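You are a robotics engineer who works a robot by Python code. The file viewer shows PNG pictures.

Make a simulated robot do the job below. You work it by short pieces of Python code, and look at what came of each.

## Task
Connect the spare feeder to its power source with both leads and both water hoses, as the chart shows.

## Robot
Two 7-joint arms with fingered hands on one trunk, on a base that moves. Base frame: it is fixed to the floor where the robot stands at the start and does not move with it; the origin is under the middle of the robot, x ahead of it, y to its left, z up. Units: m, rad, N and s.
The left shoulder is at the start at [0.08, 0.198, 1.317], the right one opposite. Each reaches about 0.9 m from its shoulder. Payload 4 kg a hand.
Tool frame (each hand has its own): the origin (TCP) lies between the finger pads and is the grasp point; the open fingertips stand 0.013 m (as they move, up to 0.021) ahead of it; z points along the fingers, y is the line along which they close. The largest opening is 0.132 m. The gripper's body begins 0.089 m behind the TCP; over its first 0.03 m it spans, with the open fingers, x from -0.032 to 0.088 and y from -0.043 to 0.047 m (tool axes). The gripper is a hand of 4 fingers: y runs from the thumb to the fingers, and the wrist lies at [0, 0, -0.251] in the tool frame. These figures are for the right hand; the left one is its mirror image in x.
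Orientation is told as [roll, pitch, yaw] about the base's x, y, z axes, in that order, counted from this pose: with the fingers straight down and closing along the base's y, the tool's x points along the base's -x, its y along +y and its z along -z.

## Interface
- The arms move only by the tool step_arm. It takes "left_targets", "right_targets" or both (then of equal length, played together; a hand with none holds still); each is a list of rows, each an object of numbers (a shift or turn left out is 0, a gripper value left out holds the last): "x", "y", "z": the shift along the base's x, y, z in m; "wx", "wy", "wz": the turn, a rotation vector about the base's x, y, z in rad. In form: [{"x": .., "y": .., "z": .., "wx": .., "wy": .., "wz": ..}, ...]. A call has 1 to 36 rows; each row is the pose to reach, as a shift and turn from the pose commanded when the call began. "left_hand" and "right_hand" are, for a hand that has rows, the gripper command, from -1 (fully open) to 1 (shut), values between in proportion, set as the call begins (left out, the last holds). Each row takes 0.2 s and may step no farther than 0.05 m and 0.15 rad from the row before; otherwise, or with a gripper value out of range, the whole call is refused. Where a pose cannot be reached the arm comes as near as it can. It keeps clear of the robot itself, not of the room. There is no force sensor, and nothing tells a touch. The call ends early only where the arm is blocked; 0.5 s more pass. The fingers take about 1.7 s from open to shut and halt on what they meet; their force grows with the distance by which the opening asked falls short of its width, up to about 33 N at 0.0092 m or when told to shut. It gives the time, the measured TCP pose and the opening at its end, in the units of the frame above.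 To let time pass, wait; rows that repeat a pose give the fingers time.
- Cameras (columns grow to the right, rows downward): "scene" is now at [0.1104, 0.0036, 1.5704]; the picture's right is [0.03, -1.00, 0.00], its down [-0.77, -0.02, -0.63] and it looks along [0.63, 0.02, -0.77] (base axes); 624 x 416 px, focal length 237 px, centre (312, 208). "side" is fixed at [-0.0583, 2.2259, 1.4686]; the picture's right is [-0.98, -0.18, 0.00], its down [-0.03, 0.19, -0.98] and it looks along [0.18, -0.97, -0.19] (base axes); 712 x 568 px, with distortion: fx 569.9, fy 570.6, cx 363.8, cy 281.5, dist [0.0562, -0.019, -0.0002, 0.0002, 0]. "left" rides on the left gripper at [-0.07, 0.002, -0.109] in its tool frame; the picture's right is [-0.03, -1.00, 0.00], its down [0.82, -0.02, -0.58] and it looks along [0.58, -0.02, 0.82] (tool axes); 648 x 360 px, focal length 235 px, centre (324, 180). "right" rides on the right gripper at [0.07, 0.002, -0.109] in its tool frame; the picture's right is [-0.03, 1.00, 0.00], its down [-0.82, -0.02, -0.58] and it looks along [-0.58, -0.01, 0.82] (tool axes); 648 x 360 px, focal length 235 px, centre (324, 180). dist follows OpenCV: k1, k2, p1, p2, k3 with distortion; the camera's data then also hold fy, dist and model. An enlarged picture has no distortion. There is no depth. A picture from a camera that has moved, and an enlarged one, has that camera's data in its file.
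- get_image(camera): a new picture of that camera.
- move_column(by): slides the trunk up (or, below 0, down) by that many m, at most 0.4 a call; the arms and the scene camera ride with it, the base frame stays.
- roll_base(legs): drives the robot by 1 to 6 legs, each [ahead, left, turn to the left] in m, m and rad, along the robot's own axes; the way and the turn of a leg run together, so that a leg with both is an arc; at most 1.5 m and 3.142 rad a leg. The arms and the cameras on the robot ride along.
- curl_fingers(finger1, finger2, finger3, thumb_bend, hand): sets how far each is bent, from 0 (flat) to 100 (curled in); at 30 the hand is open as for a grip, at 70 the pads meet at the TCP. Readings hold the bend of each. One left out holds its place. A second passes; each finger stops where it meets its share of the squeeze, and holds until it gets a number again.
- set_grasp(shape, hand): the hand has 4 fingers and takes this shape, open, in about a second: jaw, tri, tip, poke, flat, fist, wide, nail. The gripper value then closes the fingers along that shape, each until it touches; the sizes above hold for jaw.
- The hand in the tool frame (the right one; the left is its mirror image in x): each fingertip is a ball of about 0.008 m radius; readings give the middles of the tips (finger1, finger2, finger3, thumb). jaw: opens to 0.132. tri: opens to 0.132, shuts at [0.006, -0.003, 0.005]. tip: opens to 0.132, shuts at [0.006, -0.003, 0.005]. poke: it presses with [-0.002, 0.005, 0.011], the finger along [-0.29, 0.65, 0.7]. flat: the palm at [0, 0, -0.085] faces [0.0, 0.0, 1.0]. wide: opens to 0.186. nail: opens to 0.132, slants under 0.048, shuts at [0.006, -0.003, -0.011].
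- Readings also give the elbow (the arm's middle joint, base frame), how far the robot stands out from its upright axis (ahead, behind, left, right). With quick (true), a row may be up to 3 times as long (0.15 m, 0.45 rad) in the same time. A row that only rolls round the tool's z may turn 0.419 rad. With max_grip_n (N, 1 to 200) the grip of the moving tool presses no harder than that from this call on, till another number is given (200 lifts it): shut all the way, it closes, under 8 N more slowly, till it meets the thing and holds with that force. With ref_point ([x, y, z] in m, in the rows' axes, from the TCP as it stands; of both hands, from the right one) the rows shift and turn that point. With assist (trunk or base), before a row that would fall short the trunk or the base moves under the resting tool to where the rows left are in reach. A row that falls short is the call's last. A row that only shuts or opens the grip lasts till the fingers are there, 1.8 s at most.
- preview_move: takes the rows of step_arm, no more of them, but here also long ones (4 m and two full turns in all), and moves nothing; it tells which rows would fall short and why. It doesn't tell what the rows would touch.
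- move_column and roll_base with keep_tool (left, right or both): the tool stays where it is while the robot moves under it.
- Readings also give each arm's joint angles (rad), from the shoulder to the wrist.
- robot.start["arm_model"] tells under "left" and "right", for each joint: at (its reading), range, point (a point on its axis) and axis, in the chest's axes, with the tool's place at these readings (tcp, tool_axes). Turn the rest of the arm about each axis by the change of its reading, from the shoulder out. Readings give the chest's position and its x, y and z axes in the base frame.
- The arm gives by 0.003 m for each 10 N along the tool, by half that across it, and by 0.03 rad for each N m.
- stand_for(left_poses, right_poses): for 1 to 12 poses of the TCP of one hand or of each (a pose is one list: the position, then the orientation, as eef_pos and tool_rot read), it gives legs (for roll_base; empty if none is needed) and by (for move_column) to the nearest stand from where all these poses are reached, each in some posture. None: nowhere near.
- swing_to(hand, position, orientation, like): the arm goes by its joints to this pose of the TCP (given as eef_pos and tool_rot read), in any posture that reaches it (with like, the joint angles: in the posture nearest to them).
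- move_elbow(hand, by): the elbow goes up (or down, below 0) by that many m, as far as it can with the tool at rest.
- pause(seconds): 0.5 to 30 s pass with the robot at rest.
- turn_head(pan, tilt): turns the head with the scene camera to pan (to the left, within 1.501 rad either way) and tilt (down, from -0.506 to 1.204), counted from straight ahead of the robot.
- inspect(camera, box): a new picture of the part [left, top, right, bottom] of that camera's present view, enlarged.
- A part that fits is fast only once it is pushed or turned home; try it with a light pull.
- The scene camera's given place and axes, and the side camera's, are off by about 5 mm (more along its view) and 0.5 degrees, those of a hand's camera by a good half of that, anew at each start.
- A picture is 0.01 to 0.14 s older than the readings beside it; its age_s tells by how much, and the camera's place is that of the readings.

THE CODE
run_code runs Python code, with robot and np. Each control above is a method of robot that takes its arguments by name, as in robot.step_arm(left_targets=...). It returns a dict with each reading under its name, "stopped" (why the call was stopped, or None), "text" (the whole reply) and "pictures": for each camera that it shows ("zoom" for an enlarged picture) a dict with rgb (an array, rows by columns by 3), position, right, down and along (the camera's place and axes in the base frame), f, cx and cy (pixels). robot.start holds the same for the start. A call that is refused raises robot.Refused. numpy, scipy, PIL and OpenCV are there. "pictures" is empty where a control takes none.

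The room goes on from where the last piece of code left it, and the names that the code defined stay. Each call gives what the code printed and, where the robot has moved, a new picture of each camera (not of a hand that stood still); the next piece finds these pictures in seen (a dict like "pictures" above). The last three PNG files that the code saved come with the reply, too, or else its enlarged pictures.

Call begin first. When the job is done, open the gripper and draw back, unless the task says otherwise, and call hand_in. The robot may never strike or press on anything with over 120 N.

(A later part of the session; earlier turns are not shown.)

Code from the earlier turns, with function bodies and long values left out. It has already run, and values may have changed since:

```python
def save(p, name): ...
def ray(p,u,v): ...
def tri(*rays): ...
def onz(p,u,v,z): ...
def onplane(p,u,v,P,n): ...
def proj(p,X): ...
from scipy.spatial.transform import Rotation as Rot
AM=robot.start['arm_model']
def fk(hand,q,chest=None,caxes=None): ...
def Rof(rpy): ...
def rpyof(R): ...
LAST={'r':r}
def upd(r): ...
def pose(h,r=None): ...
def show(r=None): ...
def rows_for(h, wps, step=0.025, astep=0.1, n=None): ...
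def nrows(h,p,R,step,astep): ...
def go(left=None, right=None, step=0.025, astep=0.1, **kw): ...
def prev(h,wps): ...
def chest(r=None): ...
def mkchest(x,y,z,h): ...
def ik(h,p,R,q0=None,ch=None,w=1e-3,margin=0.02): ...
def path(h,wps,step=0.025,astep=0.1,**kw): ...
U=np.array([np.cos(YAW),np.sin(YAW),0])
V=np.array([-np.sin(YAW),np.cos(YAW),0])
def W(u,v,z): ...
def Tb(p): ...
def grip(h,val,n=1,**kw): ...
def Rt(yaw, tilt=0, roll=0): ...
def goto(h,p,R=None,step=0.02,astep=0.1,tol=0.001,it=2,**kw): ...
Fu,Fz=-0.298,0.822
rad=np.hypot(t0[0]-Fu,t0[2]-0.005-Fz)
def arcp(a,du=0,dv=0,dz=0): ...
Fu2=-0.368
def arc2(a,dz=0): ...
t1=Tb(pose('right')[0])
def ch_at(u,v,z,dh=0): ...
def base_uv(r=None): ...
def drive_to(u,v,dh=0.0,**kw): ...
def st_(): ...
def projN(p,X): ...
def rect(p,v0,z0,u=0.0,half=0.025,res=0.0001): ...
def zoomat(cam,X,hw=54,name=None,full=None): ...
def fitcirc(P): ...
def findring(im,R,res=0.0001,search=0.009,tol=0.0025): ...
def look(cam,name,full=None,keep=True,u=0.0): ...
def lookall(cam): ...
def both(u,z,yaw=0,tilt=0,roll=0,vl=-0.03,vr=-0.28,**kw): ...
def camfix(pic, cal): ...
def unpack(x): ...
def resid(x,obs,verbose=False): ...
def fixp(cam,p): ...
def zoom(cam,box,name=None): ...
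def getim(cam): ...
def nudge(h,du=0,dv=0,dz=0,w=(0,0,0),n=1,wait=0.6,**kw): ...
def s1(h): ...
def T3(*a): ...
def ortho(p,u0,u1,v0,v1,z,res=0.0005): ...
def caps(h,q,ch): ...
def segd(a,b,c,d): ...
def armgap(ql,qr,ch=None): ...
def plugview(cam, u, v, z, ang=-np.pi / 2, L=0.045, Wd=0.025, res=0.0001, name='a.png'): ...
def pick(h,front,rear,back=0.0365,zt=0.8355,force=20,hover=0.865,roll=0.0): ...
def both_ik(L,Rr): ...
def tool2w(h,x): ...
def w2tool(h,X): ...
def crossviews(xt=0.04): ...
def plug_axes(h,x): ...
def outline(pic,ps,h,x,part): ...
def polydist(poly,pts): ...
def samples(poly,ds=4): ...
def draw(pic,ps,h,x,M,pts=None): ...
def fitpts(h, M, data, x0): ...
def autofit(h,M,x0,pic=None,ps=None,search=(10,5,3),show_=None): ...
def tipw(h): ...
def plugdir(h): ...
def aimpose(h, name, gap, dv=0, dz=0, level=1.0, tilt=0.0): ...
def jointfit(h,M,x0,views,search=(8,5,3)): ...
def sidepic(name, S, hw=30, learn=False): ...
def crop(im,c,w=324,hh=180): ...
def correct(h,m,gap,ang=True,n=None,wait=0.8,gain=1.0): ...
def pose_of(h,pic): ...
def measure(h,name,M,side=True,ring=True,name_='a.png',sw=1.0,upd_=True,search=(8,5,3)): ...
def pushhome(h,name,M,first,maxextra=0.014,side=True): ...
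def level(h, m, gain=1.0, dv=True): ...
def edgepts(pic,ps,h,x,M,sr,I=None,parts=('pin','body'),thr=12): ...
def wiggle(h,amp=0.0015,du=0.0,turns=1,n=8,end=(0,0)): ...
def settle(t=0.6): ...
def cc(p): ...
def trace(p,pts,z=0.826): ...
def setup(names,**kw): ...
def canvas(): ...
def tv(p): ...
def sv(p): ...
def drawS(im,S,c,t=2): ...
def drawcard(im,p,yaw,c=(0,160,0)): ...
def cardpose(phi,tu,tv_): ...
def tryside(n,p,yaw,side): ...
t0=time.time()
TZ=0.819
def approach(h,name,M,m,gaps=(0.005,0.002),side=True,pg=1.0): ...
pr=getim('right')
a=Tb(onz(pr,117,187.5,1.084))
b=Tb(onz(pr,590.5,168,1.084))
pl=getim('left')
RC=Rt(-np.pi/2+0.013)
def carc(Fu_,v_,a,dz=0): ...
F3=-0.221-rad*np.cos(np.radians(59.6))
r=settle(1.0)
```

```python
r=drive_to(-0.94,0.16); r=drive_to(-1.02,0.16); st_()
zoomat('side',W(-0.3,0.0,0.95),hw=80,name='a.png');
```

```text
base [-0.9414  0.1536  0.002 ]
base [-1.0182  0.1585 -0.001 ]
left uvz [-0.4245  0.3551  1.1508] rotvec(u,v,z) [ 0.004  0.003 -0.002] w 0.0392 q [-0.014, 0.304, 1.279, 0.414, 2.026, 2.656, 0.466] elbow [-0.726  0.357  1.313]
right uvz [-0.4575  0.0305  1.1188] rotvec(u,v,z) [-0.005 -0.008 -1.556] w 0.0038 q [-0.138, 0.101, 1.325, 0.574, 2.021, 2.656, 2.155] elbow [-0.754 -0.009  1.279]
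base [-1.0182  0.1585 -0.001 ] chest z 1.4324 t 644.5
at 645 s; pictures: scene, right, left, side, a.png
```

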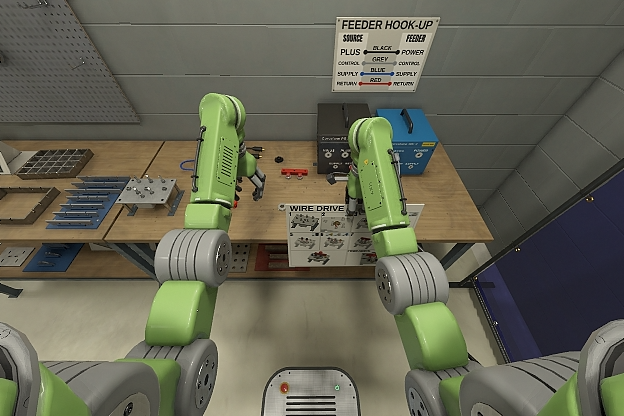

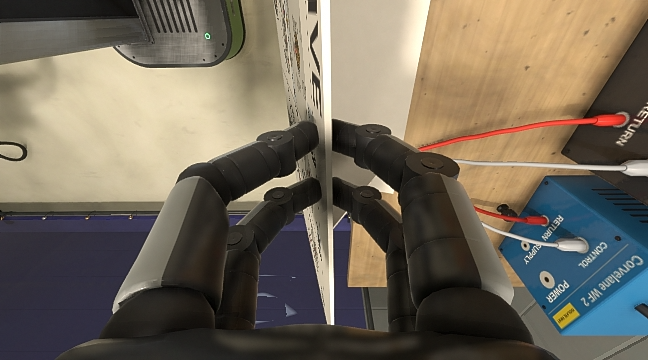

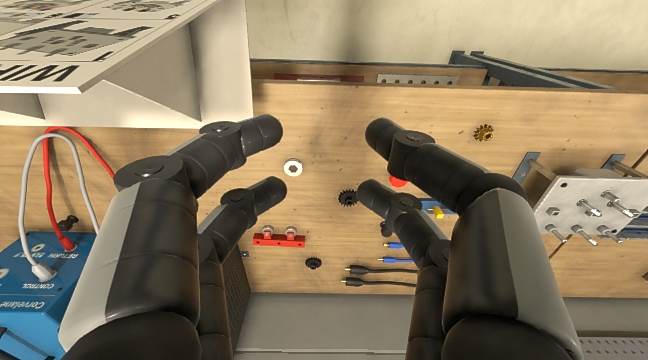

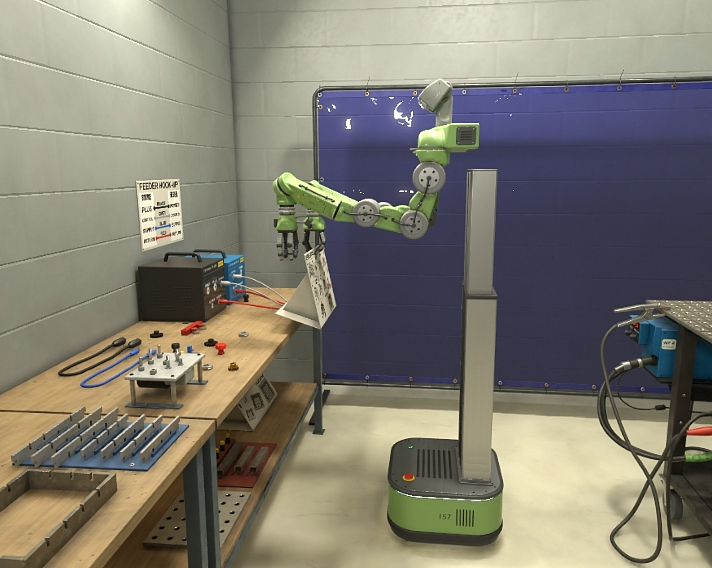

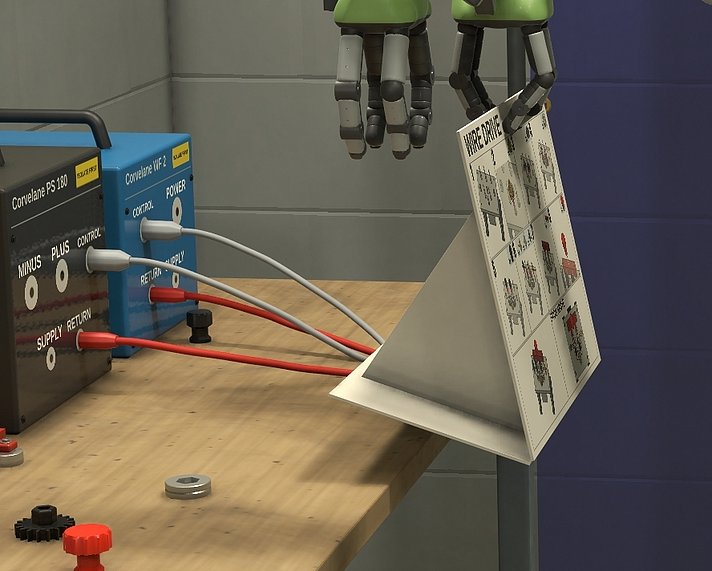

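```python
pz=zoomat('side',W(-0.3,0.0,0.95),hw=80)
for px in [(530,463),(331,394),(457,130)]:
    print(Tb(onplane(pz,px[0],px[1],W(0,0.24,0),V)))
print(Tb(pose('right')[0]))
r=drive_to(-1.02,-0.12); r=drive_to(-1.02,-0.40); st_()
zoomat('side',W(-0.3,-0.3,0.95),hw=80,name='a.png');
```

```text
[-0.517   0.24    0.8469]
[-0.3374  0.24    0.9049]
[-0.457  0.24   1.145]
[-0.4575  0.0305  1.1188]
base [-1.0206 -0.1278  0.008 ]
base [-1.0201 -0.4049  0.006 ]
left uvz [-0.427  -0.2123  1.1506] rotvec(u,v,z) [ 0.002  0.001 -0.005] w 0.0389 q [-0.014, 0.3, 1.285, 0.415, 2.026, 2.658, 0.464] elbow [-0.722 -0.211  1.313]
right uvz [-0.4587 -0.5373  1.1184] rotvec(u,v,z) [-0.004 -0.009 -1.557] w 0.0024 q [-0.138, 0.096, 1.33, 0.578, 2.021, 2.656, 2.154] elbow [-0.756 -0.577  1.279]
base [-1.0201 -0.4049  0.006 ] chest z 1.4326 t 651.1
at 651 s; pictures: scene, right, left, side, a.png
```

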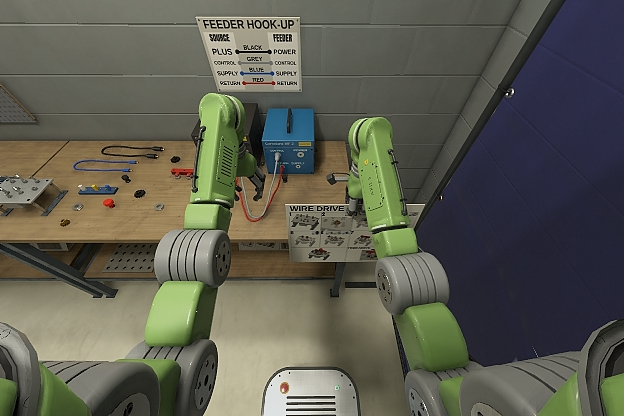

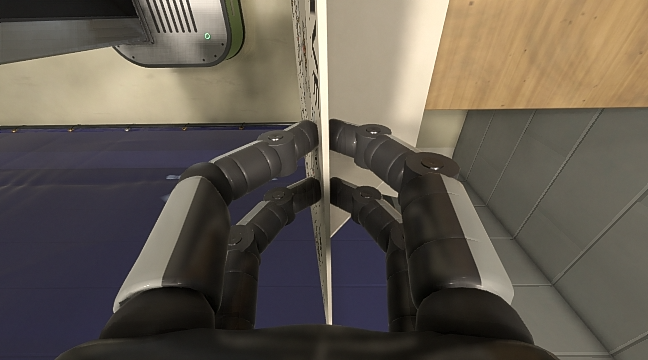

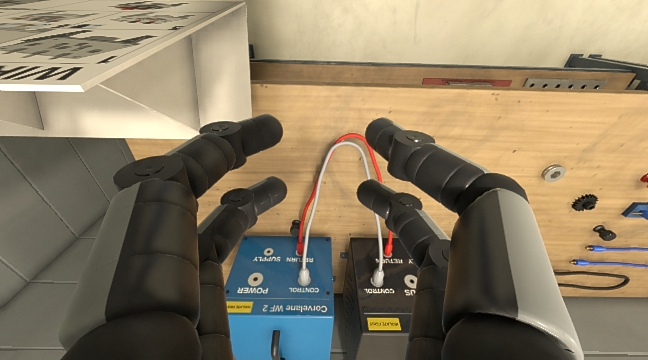

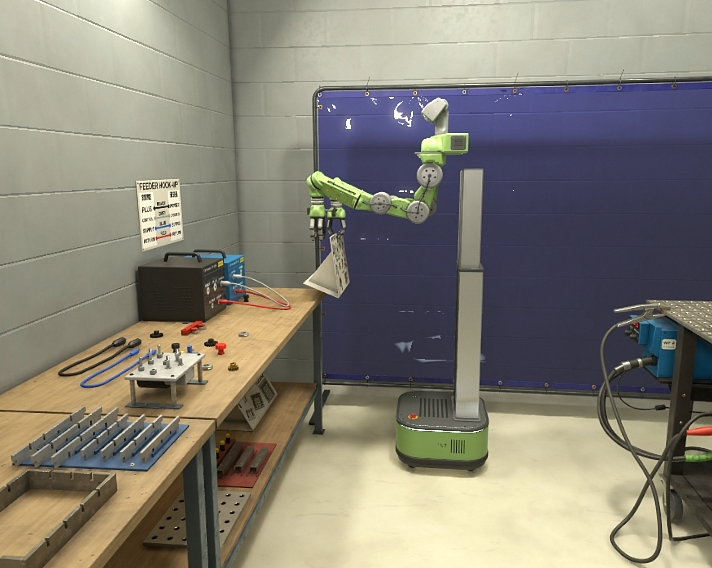

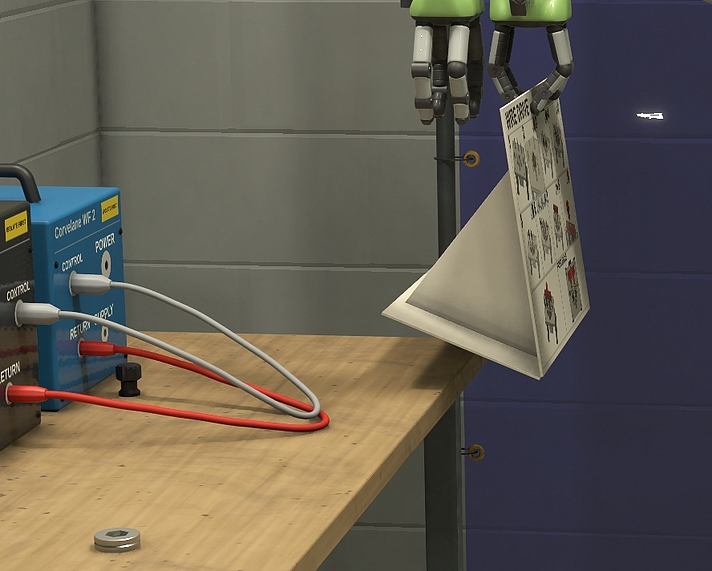

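```python
pr=getim('right'); print(Tb(onz(pr,440,109,TZ)),Tb(onz(pr,640,107,TZ)))
r=drive_to(-0.87,-0.385); st_()
pz=zoomat('side',W(-0.3,-0.4,0.95),hw=60,name='a.png')
```

```text
[-0.2563 -0.6073  0.819 ] [ 0.0934 -0.6088  0.819 ]
base [-0.8679 -0.3854  0.002 ]
left uvz [-0.2776 -0.1923  1.1517] rotvec(u,v,z) [ 0.002 -0.001 -0.007] w 0.0389 q [-0.014, 0.3, 1.285, 0.415, 2.026, 2.658, 0.464] elbow [-0.572 -0.192  1.308]
right uvz [-0.3103 -0.518   1.1191] rotvec(u,v,z) [-0.004 -0.009 -1.559] w 0.0024 q [-0.138, 0.096, 1.33, 0.578, 2.021, 2.658, 2.154] elbow [-0.604 -0.556  1.276]
base [-0.8679 -0.3854  0.002 ] chest z 1.4335 t 654.4
at 654 s; pictures: scene, right, left, side, a.png
```

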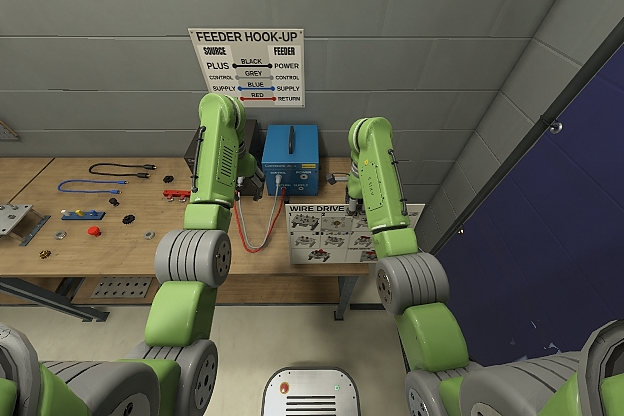

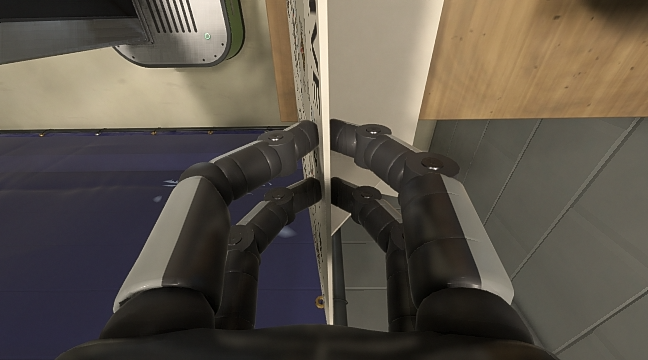

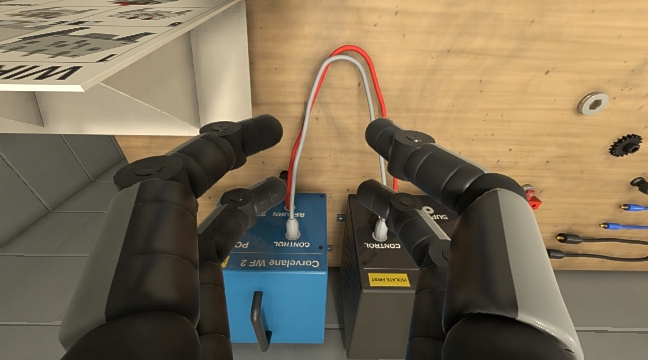

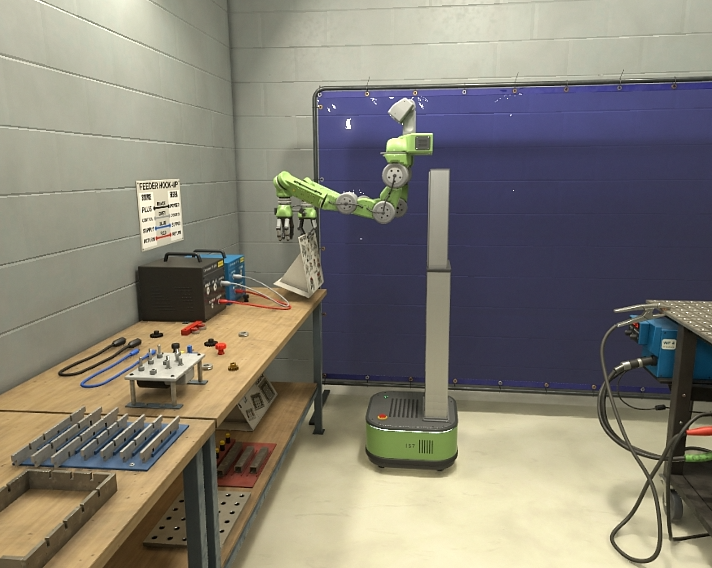

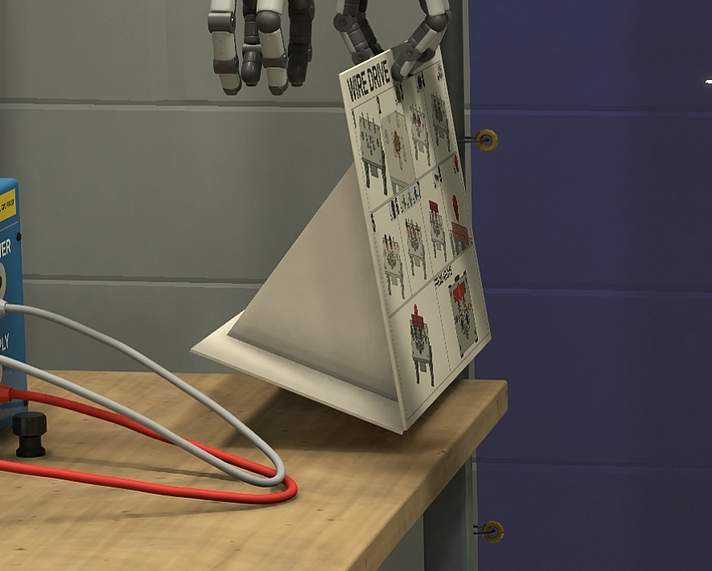

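```python
for px in [(402,433),(191,350),(339,73)]:
    print(Tb(onplane(pz,px[0],px[1],W(0,-0.303,0),V)))
t=Tb(pose('right')[0]); print(t)
a0=np.radians(80.0); F4=t[0]-rad*np.cos(a0); print('front edge',F4)
r=path('right',[(carc(F4,t[1],a0,-0.002),RC)],step=0.005); r=settle(0.6); s1('right')
zoomat('side',W(-0.3,-0.4,0.95),hw=60,name='a.png');
```

```text
[-0.3562 -0.303   0.8465]
[-0.1789 -0.303   0.9127]
[-0.3097 -0.303   1.1457]
[-0.3103 -0.518   1.1191]
front edge -0.3599128317657906
right [-0.3092 -0.5175  1.1083] [ 0.002 -0.001 -1.56 ] w 0.0024 elb z 1.272 chest z 1.4325
at 656 s; pictures: scene, right, side, a.png
```

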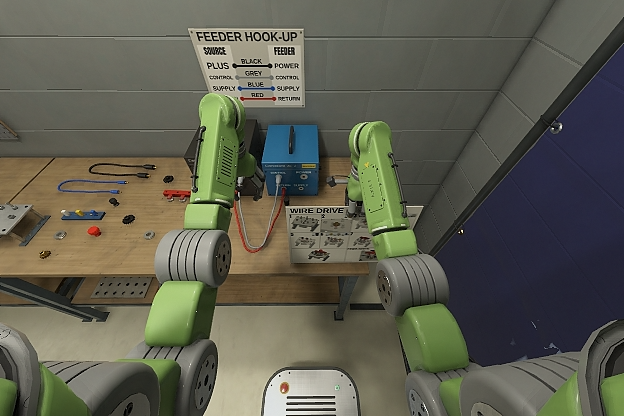

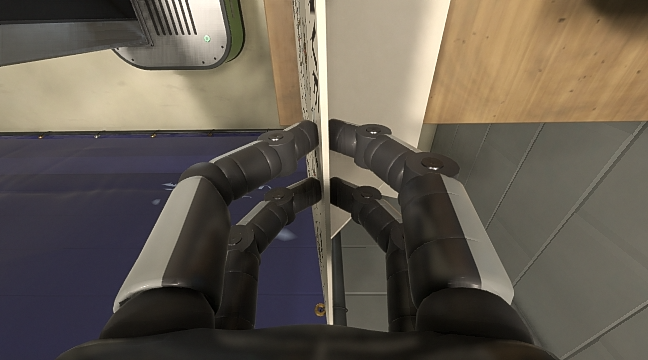

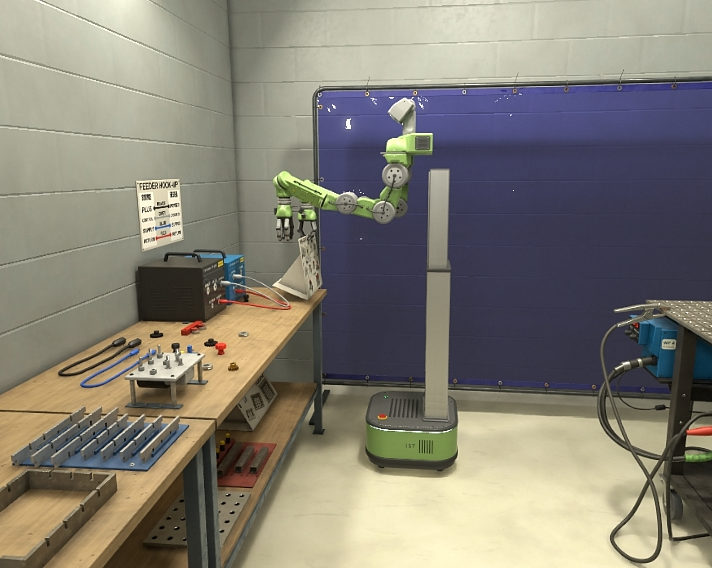

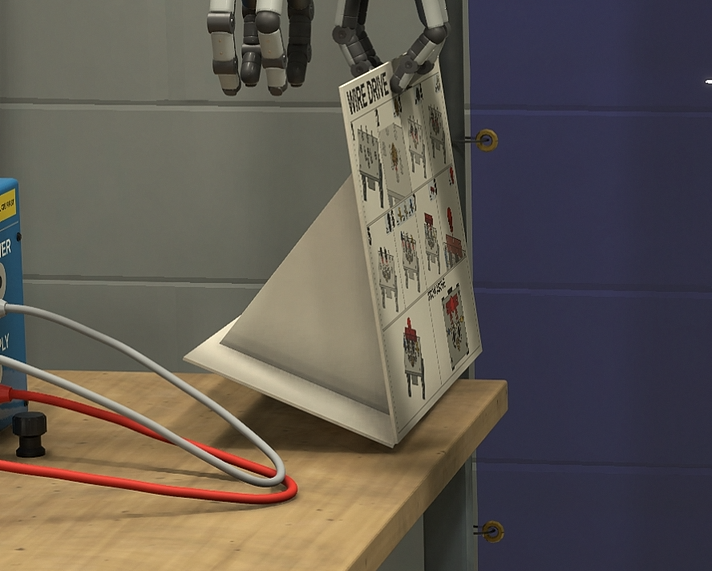

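```python
a0=np.radians(82.0); F4=-0.364; vv=-0.5175
r=path('right',[(carc(F4,vv,a0,0.0),RC),(carc(F4,vv,a0,-0.008),RC)],step=0.005); r=settle(0.6); s1('right')
r=path('right',[(carc(F4,vv,np.radians(a),-0.008+0.005*(82-a)/22.4),RC) for a in (79,76,73,70,67,64,62,59.6)],step=0.008); r=settle(0.6); s1('right')
pz=zoomat('side',W(-0.3,-0.4,0.95),hw=60,name='a.png')
```

```text
right [-0.3228 -0.5159  1.108 ] [ 0.001  0.001 -1.558] w 0.0032 elb z 1.268 chest z 1.4329
right [-0.2219 -0.5174  1.0726] [-0.009  0.002 -1.564] w 0.0035 elb z 1.289 chest z 1.4336
at 662 s; pictures: scene, right, side, a.png
```

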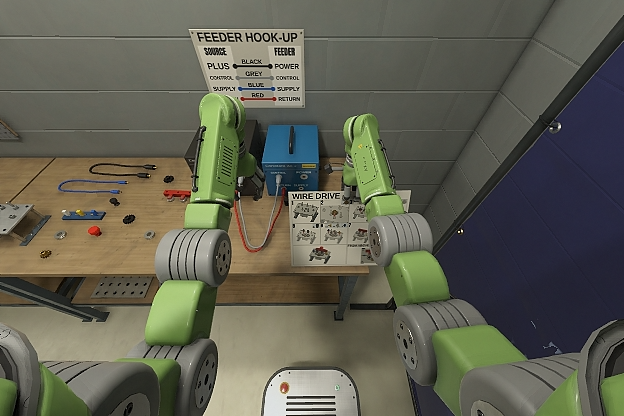

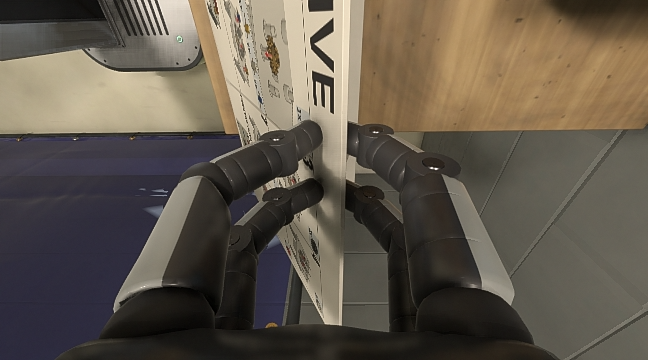

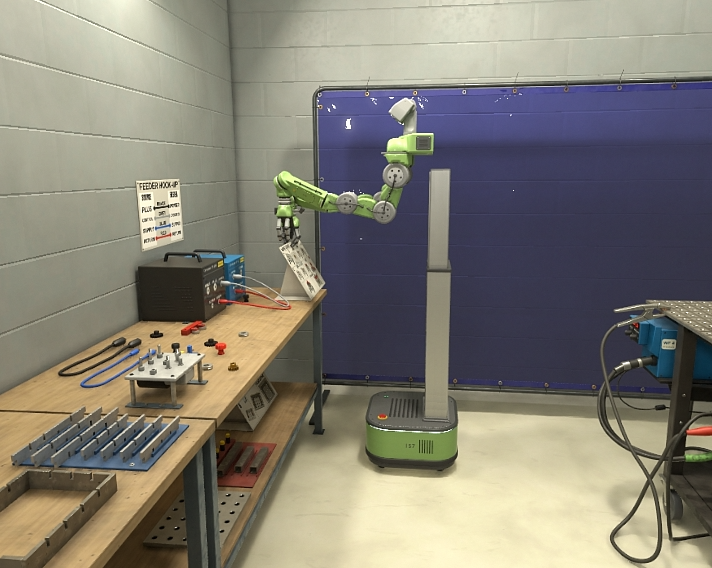

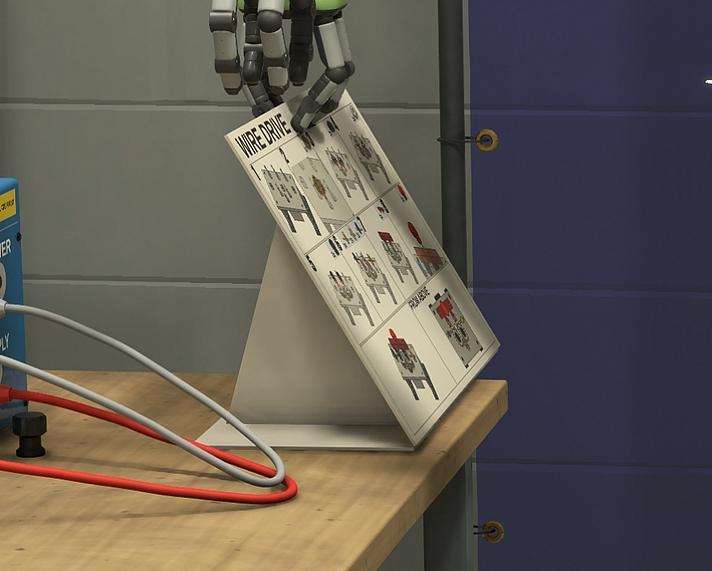

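```python
r=nudge('right',dz=-0.002,wait=0.5)
r=grip('right',0.4); r=settle(0.8)
r=go(right=(W(-0.222,-0.5175,1.15),RC),step=0.015); r=settle(0.5); st_()
pz=zoomat('side',W(-0.3,-0.4,0.95),hw=60,name='a.png')
```

```text
left uvz [-0.2758 -0.1932  1.1509] rotvec(u,v,z) [ 0.002  0.001 -0.007] w 0.0389 q [-0.014, 0.298, 1.286, 0.415, 2.025, 2.658, 0.464] elbow [-0.572 -0.192  1.312]
right uvz [-0.2211 -0.5179  1.1475] rotvec(u,v,z) [ 0.004 -0.004 -1.554] w 0.0396 q [-0.112, 0.634, 0.932, 0.349, 2.19, 2.456, 2.285] elbow [-0.526 -0.551  1.332]
base [-0.8679 -0.3854  0.002 ] chest z 1.4325 t 668.1
at 668 s; pictures: scene, right, side, a.png
```

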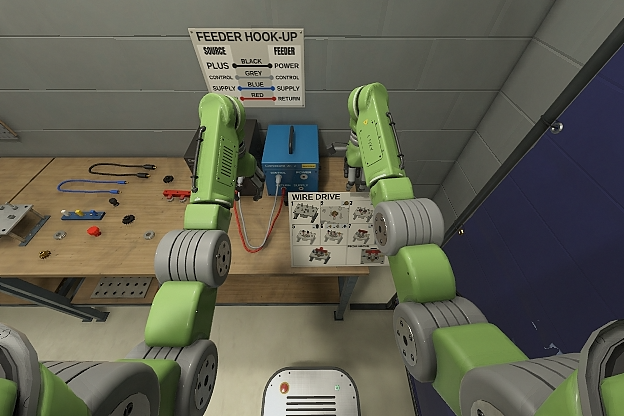

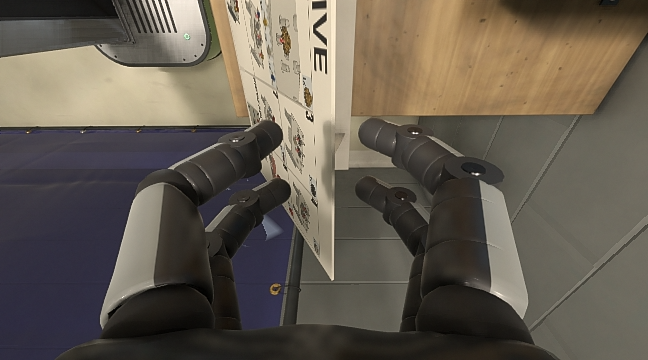

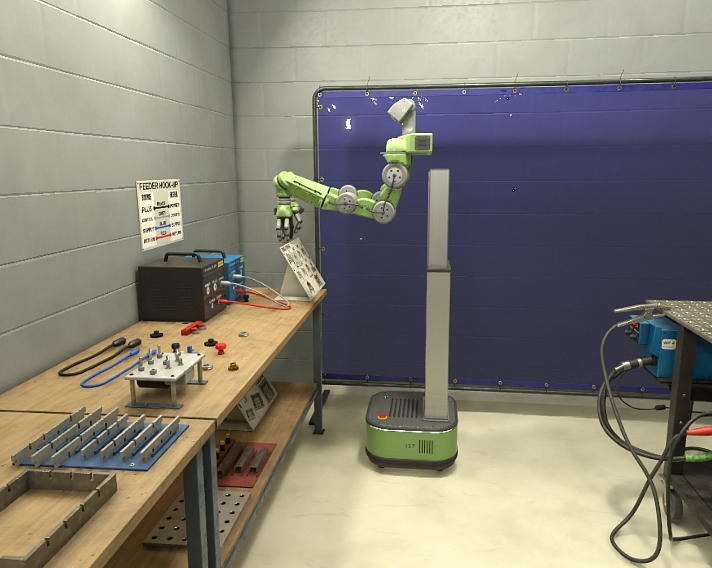

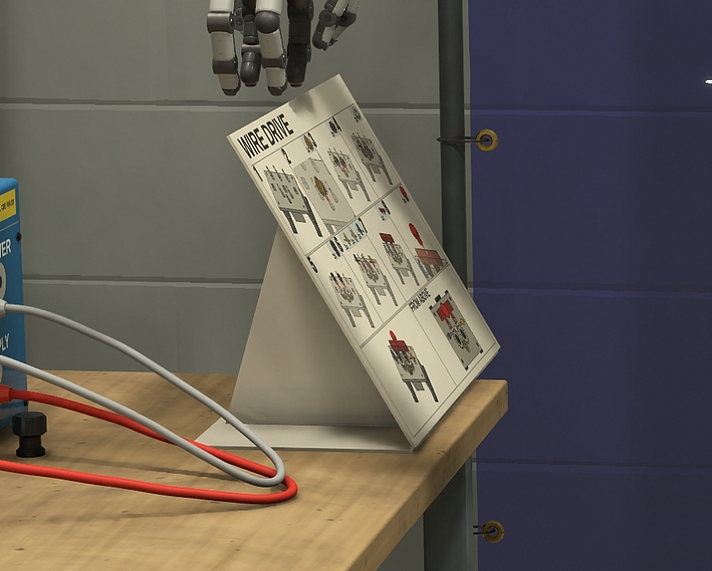

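```python
print({k:v for k,v in LAST['r'].items() if 'stand' in k or 'out' in k})
ps=getim('scene')
pts=[(264,400),(268,381),(280,370),(295,368),(330,368),(345,371),(355,381),(359,400)]
x,y,hd=LAST['r']['robot x, y, heading']
for z in (0.30,0.36):
    print(z,[tuple(np.round((Rot.from_rotvec([0,0,-hd]).apply(onz(ps,a,b,z)-[x,y,0]))[:2],3)) for a,b in pts])
for dh in (-np.pi/4,-np.pi/3):
  for cz in (1.15,1.2,1.25,1.3):
    ch=ch_at(-0.74,0.487,cz,dh)
    q,e,a=ik('left',W(0.085,0.57,0.833),Rt(np.pi/2),ch=ch,q0=[0.8,0.3,0.6,0.6,2.3,2.2,2.0]); pts_,_=fk('left',q,*ch)
    print(round(dh,2),cz,round(e,4),round(a,3),q.round(2),'elbow',Tb(pts_[3]).round(3),'sh',Tb(pts_[0]).round(3))
print(AM['left']['range'])
zoom('scene',[240,340,390,416],'a.png');
```

```text
{'stands out': [0.713, 0.275, 0.275, 0.275]}
0.3 [(np.float64(0.09), np.float64(0.219)), (np.float64(0.159), np.float64(0.209)), (np.float64(0.202), np.float64(0.155)), (np.float64(0.21), np.float64(0.083)), (np.float64(0.209), np.float64(-0.087)), (np.float64(0.197), np.float64(-0.159)), (np.float64(0.158), np.float64(-0.203)), (np.float64(0.088), np.float64(-0.213))]
0.36 [(np.float64(0.091), np.float64(0.21)), (np.float64(0.157), np.float64(0.2)), (np.float64(0.198), np.float64(0.149)), (np.float64(0.206), np.float64(0.08)), (np.float64(0.205), np.float64(-0.083)), (np.float64(0.193), np.float64(-0.152)), (np.float64(0.156), np.float64(-0.194)), (np.float64(0.089), np.float64(-0.203))]
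-0.79 1.15 0.0 0.0 [ 0.78  1.16  0.34  0.12  2.49  1.98 -0.65] elbow [-0.221  0.57   1.107] sh [-0.546  0.571  1.25 ]
-0.79 1.2 0.0 0.0 [ 0.78  1.18  0.15  0.21  2.55  1.86 -0.59] elbow [-0.219  0.57   1.13 ] sh [-0.546  0.571  1.3  ]
-0.79 1.25 0.0031 0.008 [ 0.78  1.31 -0.21  0.33  2.62  1.71 -0.52] elbow [-0.217  0.57   1.163] sh [-0.546  0.571  1.35 ]
-0.79 1.3 0.0121 0.032 [ 0.78  1.23 -0.21  0.33  2.67  1.58 -0.47] elbow [-0.225  0.57   1.189] sh [-0.546  0.571  1.4  ]
-1.05 1.15 0.0 0.0 [ 1.13  1.02  0.56  0.05  2.48  2.   -0.75] elbow [-0.221  0.544  1.101] sh [-0.531  0.517  1.25 ]
-1.05 1.2 0.0 0.0 [ 1.13  1.    0.42  0.14  2.53  1.91 -0.7 ] elbow [-0.219  0.544  1.121] sh [-0.531  0.517  1.3  ]
-1.05 1.25 0.0 0.0 [ 1.13  1.06  0.18  0.23  2.59  1.78 -0.64] elbow [-0.214  0.544  1.15 ] sh [-0.531  0.517  1.35 ]
-1.05 1.3 0.0047 0.012 [ 1.13  1.23 -0.21  0.33  2.67  1.6  -0.56] elbow [-0.211  0.545  1.188] sh [-0.531  0.517  1.4  ]
[[-1.8675, 1.8675], [-1.15192, 2.16421], [-0.45379, 1.65806], [0.03491, 2.56563], [-2.86234, 2.86234], [-2.86234, 2.86234], [-3.00197, 3.00197]]
at 668 s; pictures: a.png
```

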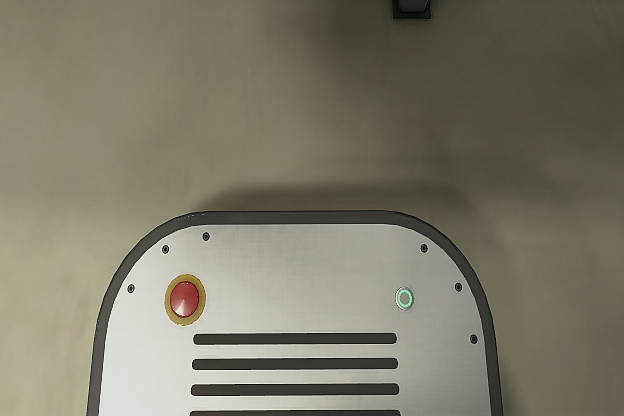

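```python
r=go(right=(W(-0.27,-0.56,1.16),Rt(0)),left=(W(-0.27,-0.19,1.16),Rt(np.pi)),step=0.02,astep=0.12); r=settle(0.5); st_()
r=drive_to(-0.86,0.49); 
r=drive_to(-0.80,0.49,-np.pi/4); st_()
```

```text
right off by [-0.0019  0.0008  0.0023] 0.005
left uvz [-0.2697 -0.1918  1.1572] rotvec(u,v,z) [0.001 0.003 0.004] w 0.0389 q [-0.009, 0.353, 1.309, 0.323, 2.058, 2.621, 0.499] elbow [-0.567 -0.189  1.32 ]
right uvz [-0.2706 -0.5591  1.159 ] rotvec(u,v,z) [-0.001 -0.006 -0.006] w 0.0396 q [-0.044, 0.349, 1.414, 0.175, 2.155, 2.503, 0.632] elbow [-0.573 -0.572  1.337]
base [-0.8679 -0.3854  0.002 ] chest z 1.4278 t 672.2
base [-0.8581  0.4943 -0.008 ]
base [-0.8053  0.4716 -0.791 ]
left uvz [-0.2454  0.1795  1.1587] rotvec(u,v,z) [ 0.003 -0.    -0.79 ] w 0.0389 q [-0.009, 0.353, 1.311, 0.323, 2.058, 2.621, 0.497] elbow [-0.455  0.39   1.32 ]
right uvz [-0.5097 -0.0786  1.1592] rotvec(u,v,z) [-0.002 -0.001 -0.795] w 0.0396 q [-0.045, 0.349, 1.415, 0.175, 2.154, 2.503, 0.632] elbow [-0.734  0.127  1.34 ]
base [-0.8053  0.4716 -0.791 ] chest z 1.4274 t 682.5
at 682 s; pictures: scene, right, left, side
```

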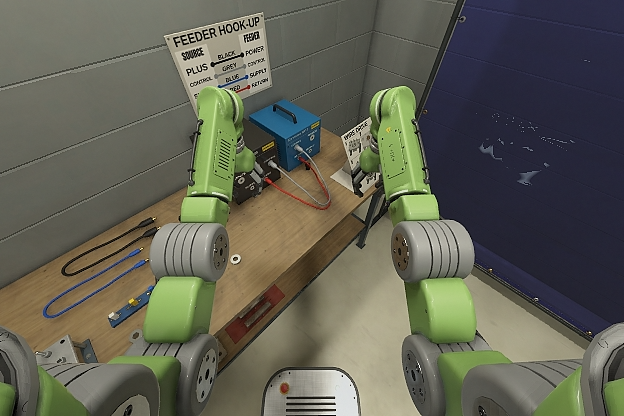

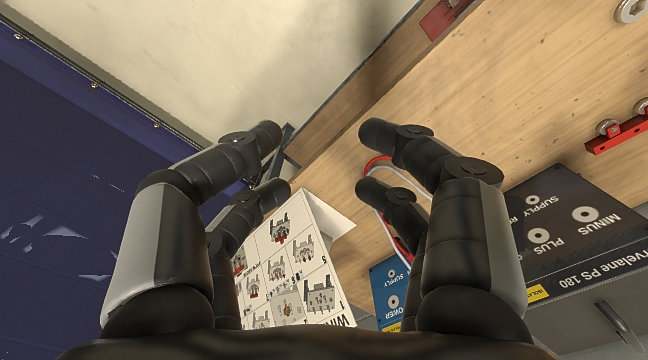

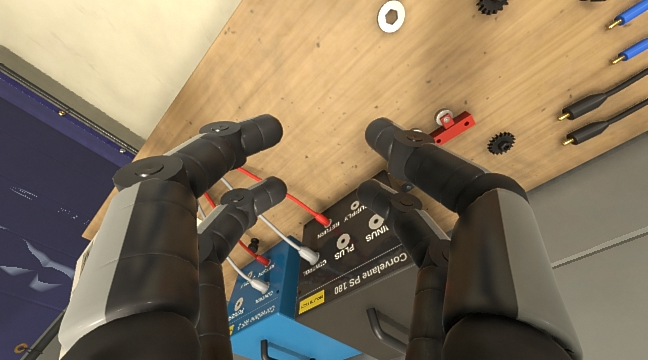

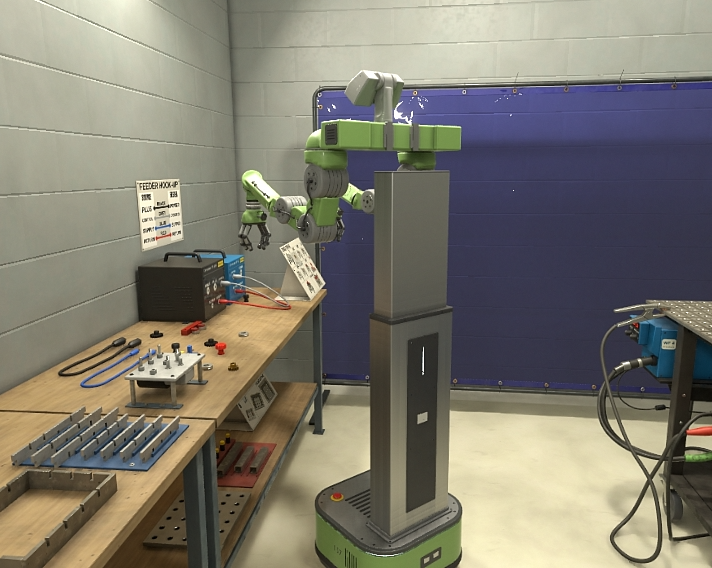

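```python
t_=LAST['r']['time']; r=drive_to(-0.72,0.487,-np.pi/4); print(r.get('stopped'),LAST['r']['time']-t_)
RP=Rt(np.pi/2)
r=path('left',[(W(-0.03,0.42,1.15),Rt(np.pi*0.62)),(W(0.04,0.575,1.14),RP)],step=0.025,astep=0.1); r=settle(0.5); st_()
r=upd(robot.move_column(by=-0.2)); r=settle(0.6); st_()
```

```text
base [-0.7239  0.484  -0.779 ]
None 2.7000000000000455
left uvz [0.0405 0.5768 1.1381] rotvec(u,v,z) [-0.001 -0.001 -1.569] w 0.0389 q [0.798, 0.637, 1.063, 0.175, 2.241, 2.389, -0.916] elbow [-0.265  0.571  1.333]
right uvz [-0.4195 -0.059   1.1597] rotvec(u,v,z) [-0.003 -0.001 -0.786] w 0.0396 q [-0.045, 0.386, 1.445, 0.112, 2.147, 2.513, 0.625] elbow [-0.645  0.141  1.336]
base [-0.724  0.484 -0.779] chest z 1.4148 t 689.8
left uvz [0.0409 0.5769 0.9408] rotvec(u,v,z) [-0.001 -0.001 -1.569] w 0.0389 q [0.798, 0.632, 1.047, 0.197, 2.238, 2.393, -0.918] elbow [-0.267  0.576  1.134]
right uvz [-0.4195 -0.0581  0.959 ] rotvec(u,v,z) [-0.003 -0.001 -0.786] w 0.0396 q [-0.045, 0.379, 1.428, 0.136, 2.145, 2.515, 0.623] elbow [-0.645  0.147  1.139]
base [-0.724  0.484 -0.779] chest z 1.2178 t 693.4
at 693 s; pictures: scene, right, left, side
```

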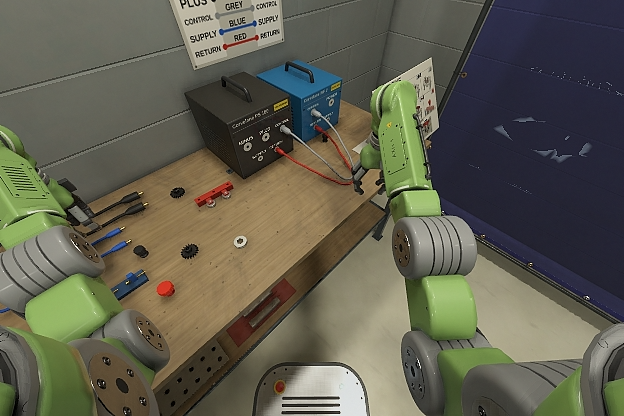

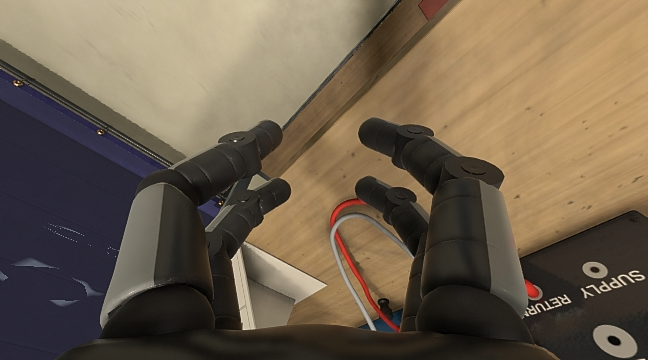

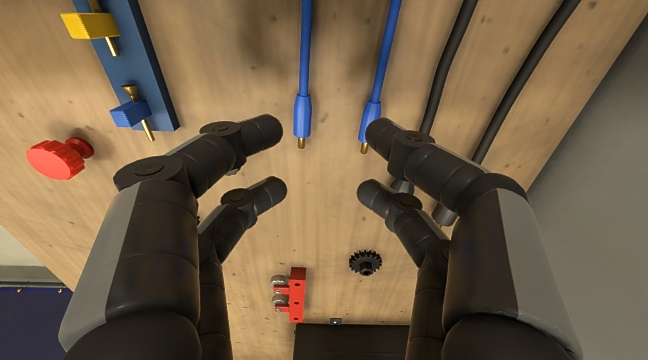

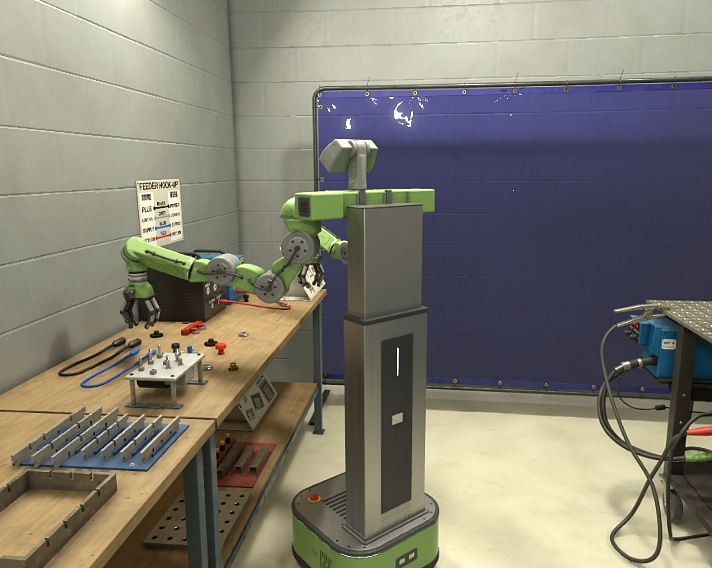

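```python
pl=getim('left')
for px in [(302,148),(302,95),(364,152),(374,103)]: print(Tb(onz(pl,*px,TZ+0.008)))
c=Tb(onz(pl,370,118,TZ+0.008)); print(c)
r=goto('left',W(c[0],0.585,0.895),RP); st_()
f,_=plugview('left',c[0],0.575,TZ+0.0081,-np.pi/2)
```

```text
[0.0209 0.5296 0.827 ]
[0.0221 0.5826 0.827 ]
[0.085 0.527 0.827]
[0.0874 0.5776 0.827 ]
[0.0859 0.5634 0.827 ]
left uvz [0.0871 0.584  0.8958] rotvec(u,v,z) [-0.002  0.001 -1.567] w 0.0389 q [0.808, 0.922, 0.564, 0.284, 2.36, 2.21, -0.806] elbow [-0.22   0.579  1.126]
right uvz [-0.4198 -0.058   0.959 ] rotvec(u,v,z) [-0.003 -0.001 -0.786] w 0.0396 q [-0.045, 0.407, 1.447, 0.103, 2.124, 2.543, 0.602] elbow [-0.643  0.14   1.131]
base [-0.724  0.484 -0.779] chest z 1.2056 t 697.6
at 698 s; pictures: scene, left, side, a.png
```

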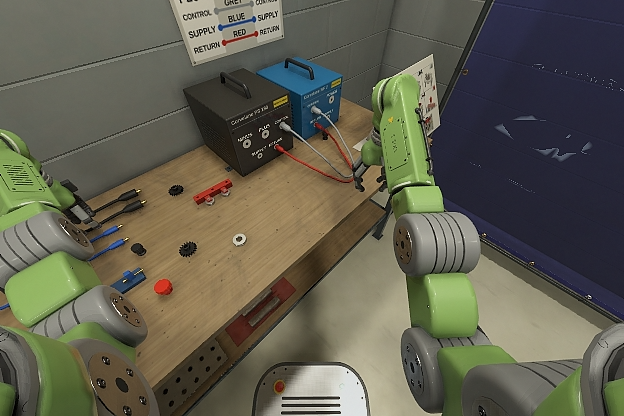

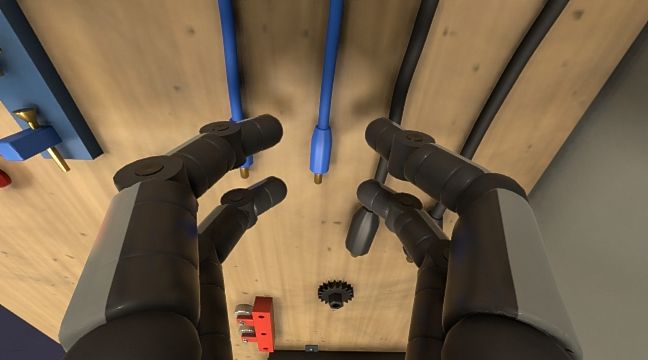

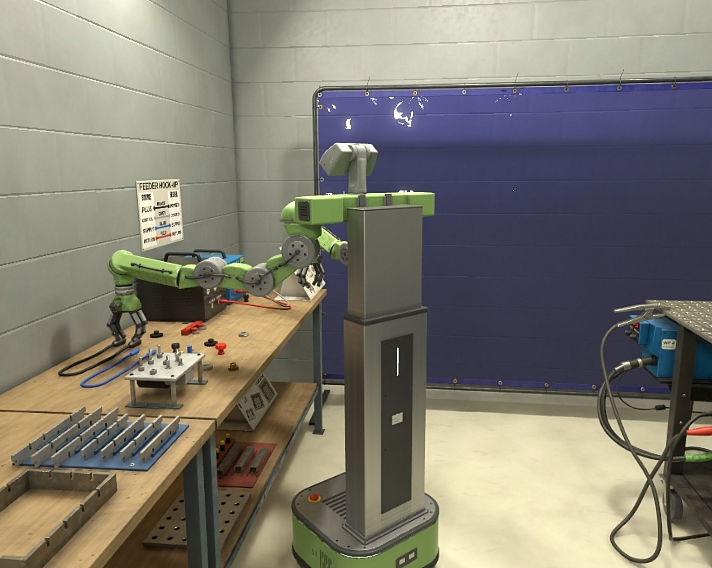

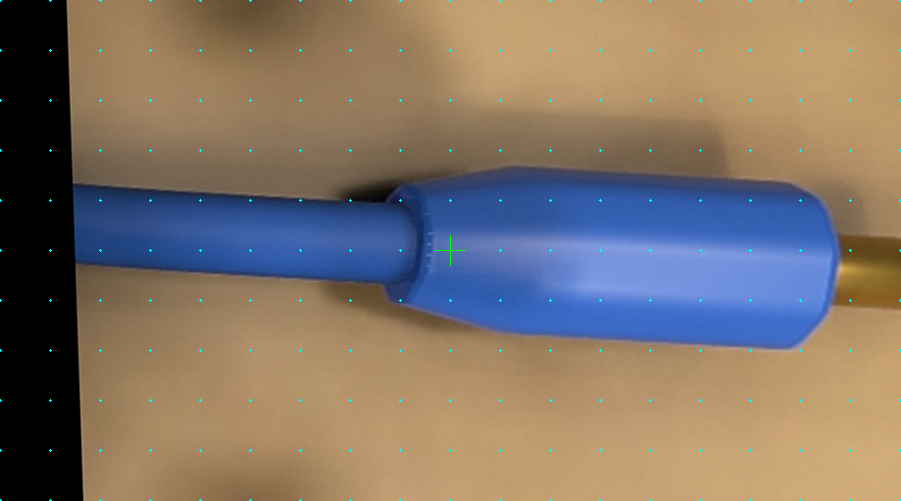

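```python
def prepick(h,front,rear,back=0.0365,z1=0.8415,val=0.6,roll=0.0,hover=0.865):
    a=np.array(front[:2])-np.array(rear[:2]); a/=np.linalg.norm(a); ang=np.arctan2(a[1],a[0])
    c=np.array(front[:2])-back*a; R=Rt(ang+(np.pi if h=='left' else 0))
    R=Rot.from_rotvec((a[0]*U+a[1]*V)*roll).as_matrix()@R
    print('grasp at',c,'ang',round(ang,3))
    r=go(**{h:(W(c[0],c[1],hover),R)},step=0.012,astep=0.06); r=grip(h,val); r=settle(0.6)
    r=goto(h,W(c[0],c[1],z1),R,step=0.008,tol=0.0008); s1(h); print(r[h+'_fingertips'])
    zoom(h,[270,130,378,250],'a.png')
    return c,R
cL,RLp=prepick('left',f(790,265),f(510,249))
```

```text
grasp at [0.0864 0.5774] ang -1.628
left [0.0854 0.579  0.8412] [ 0.     0.002 -1.632] w 0.0261 elb z 1.095 chest z 1.2056
[[-0.0172, 0.0202, 0.0057], [0.0185, 0.0211, 0.0051], [0.0181, -0.0209, 0.0051], [-0.0183, -0.0204, 0.0049]]
at 704 s; pictures: scene, left, side, a.png
```

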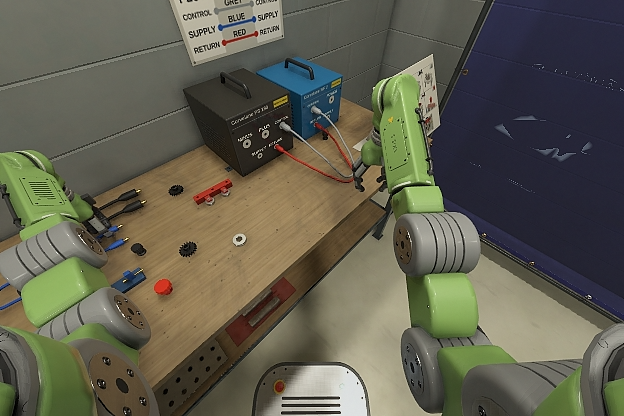

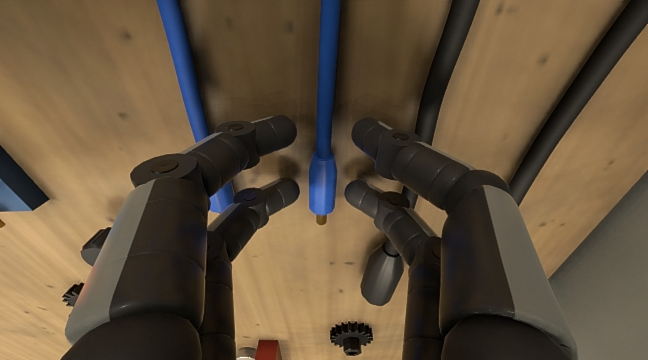

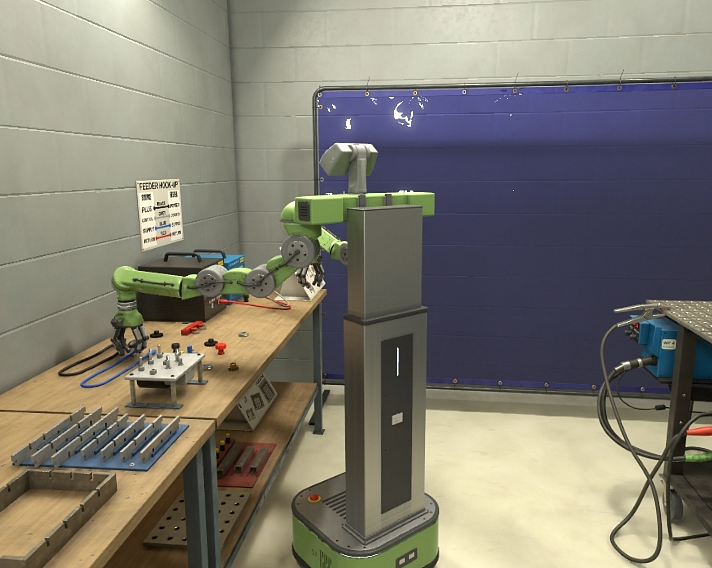

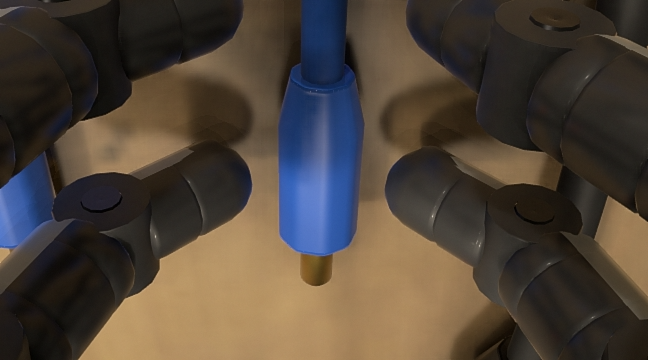

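```python
r=nudge('left',dz=-0.004,dv=-0.001,n=2,wait=0.6); s1('left')
for i in range(4):
    r=nudge('left',dz=-0.0015,n=1,wait=0.6); s1('left'); print(r['left_fingertips'])
zoom('left',[270,130,378,250],'a.png');
```

```text
left [0.0865 0.5783 0.8372] [ 0.     0.002 -1.632] w 0.0261 elb z 1.095 chest z 1.2056
left [0.0859 0.5775 0.8353] [ 0.     0.002 -1.632] w 0.0261 elb z 1.091 chest z 1.2056
[[-0.0172, 0.0202, 0.0057], [0.0185, 0.0211, 0.0051], [0.0181, -0.0209, 0.0051], [-0.0183, -0.0204, 0.0049]]
left [0.0852 0.5786 0.8333] [ 0.     0.002 -1.632] w 0.0261 elb z 1.094 chest z 1.2056
[[-0.0172, 0.0202, 0.0057], [0.0185, 0.0211, 0.0051], [0.0181, -0.0209, 0.0051], [-0.0183, -0.0204, 0.0049]]
left [0.0853 0.5785 0.8332] [ 0.002  0.001 -1.632] w 0.0266 elb z 1.093 chest z 1.2051
[[-0.0172, 0.0202, 0.0057], [0.0185, 0.0211, 0.0051], [0.0181, -0.0209, 0.0051], [-0.0183, -0.0204, 0.0049]]
left [0.0865 0.5779 0.8347] [-0.002  0.    -1.632] w 0.0261 elb z 1.095 chest z 1.2043
[[-0.0185, 0.0209, 0.0053], [0.0177, 0.0222, 0.0067], [0.0175, -0.0204, 0.0043], [-0.0183, -0.0204, 0.0049]]
at 710 s; pictures: scene, left, side, a.png
```

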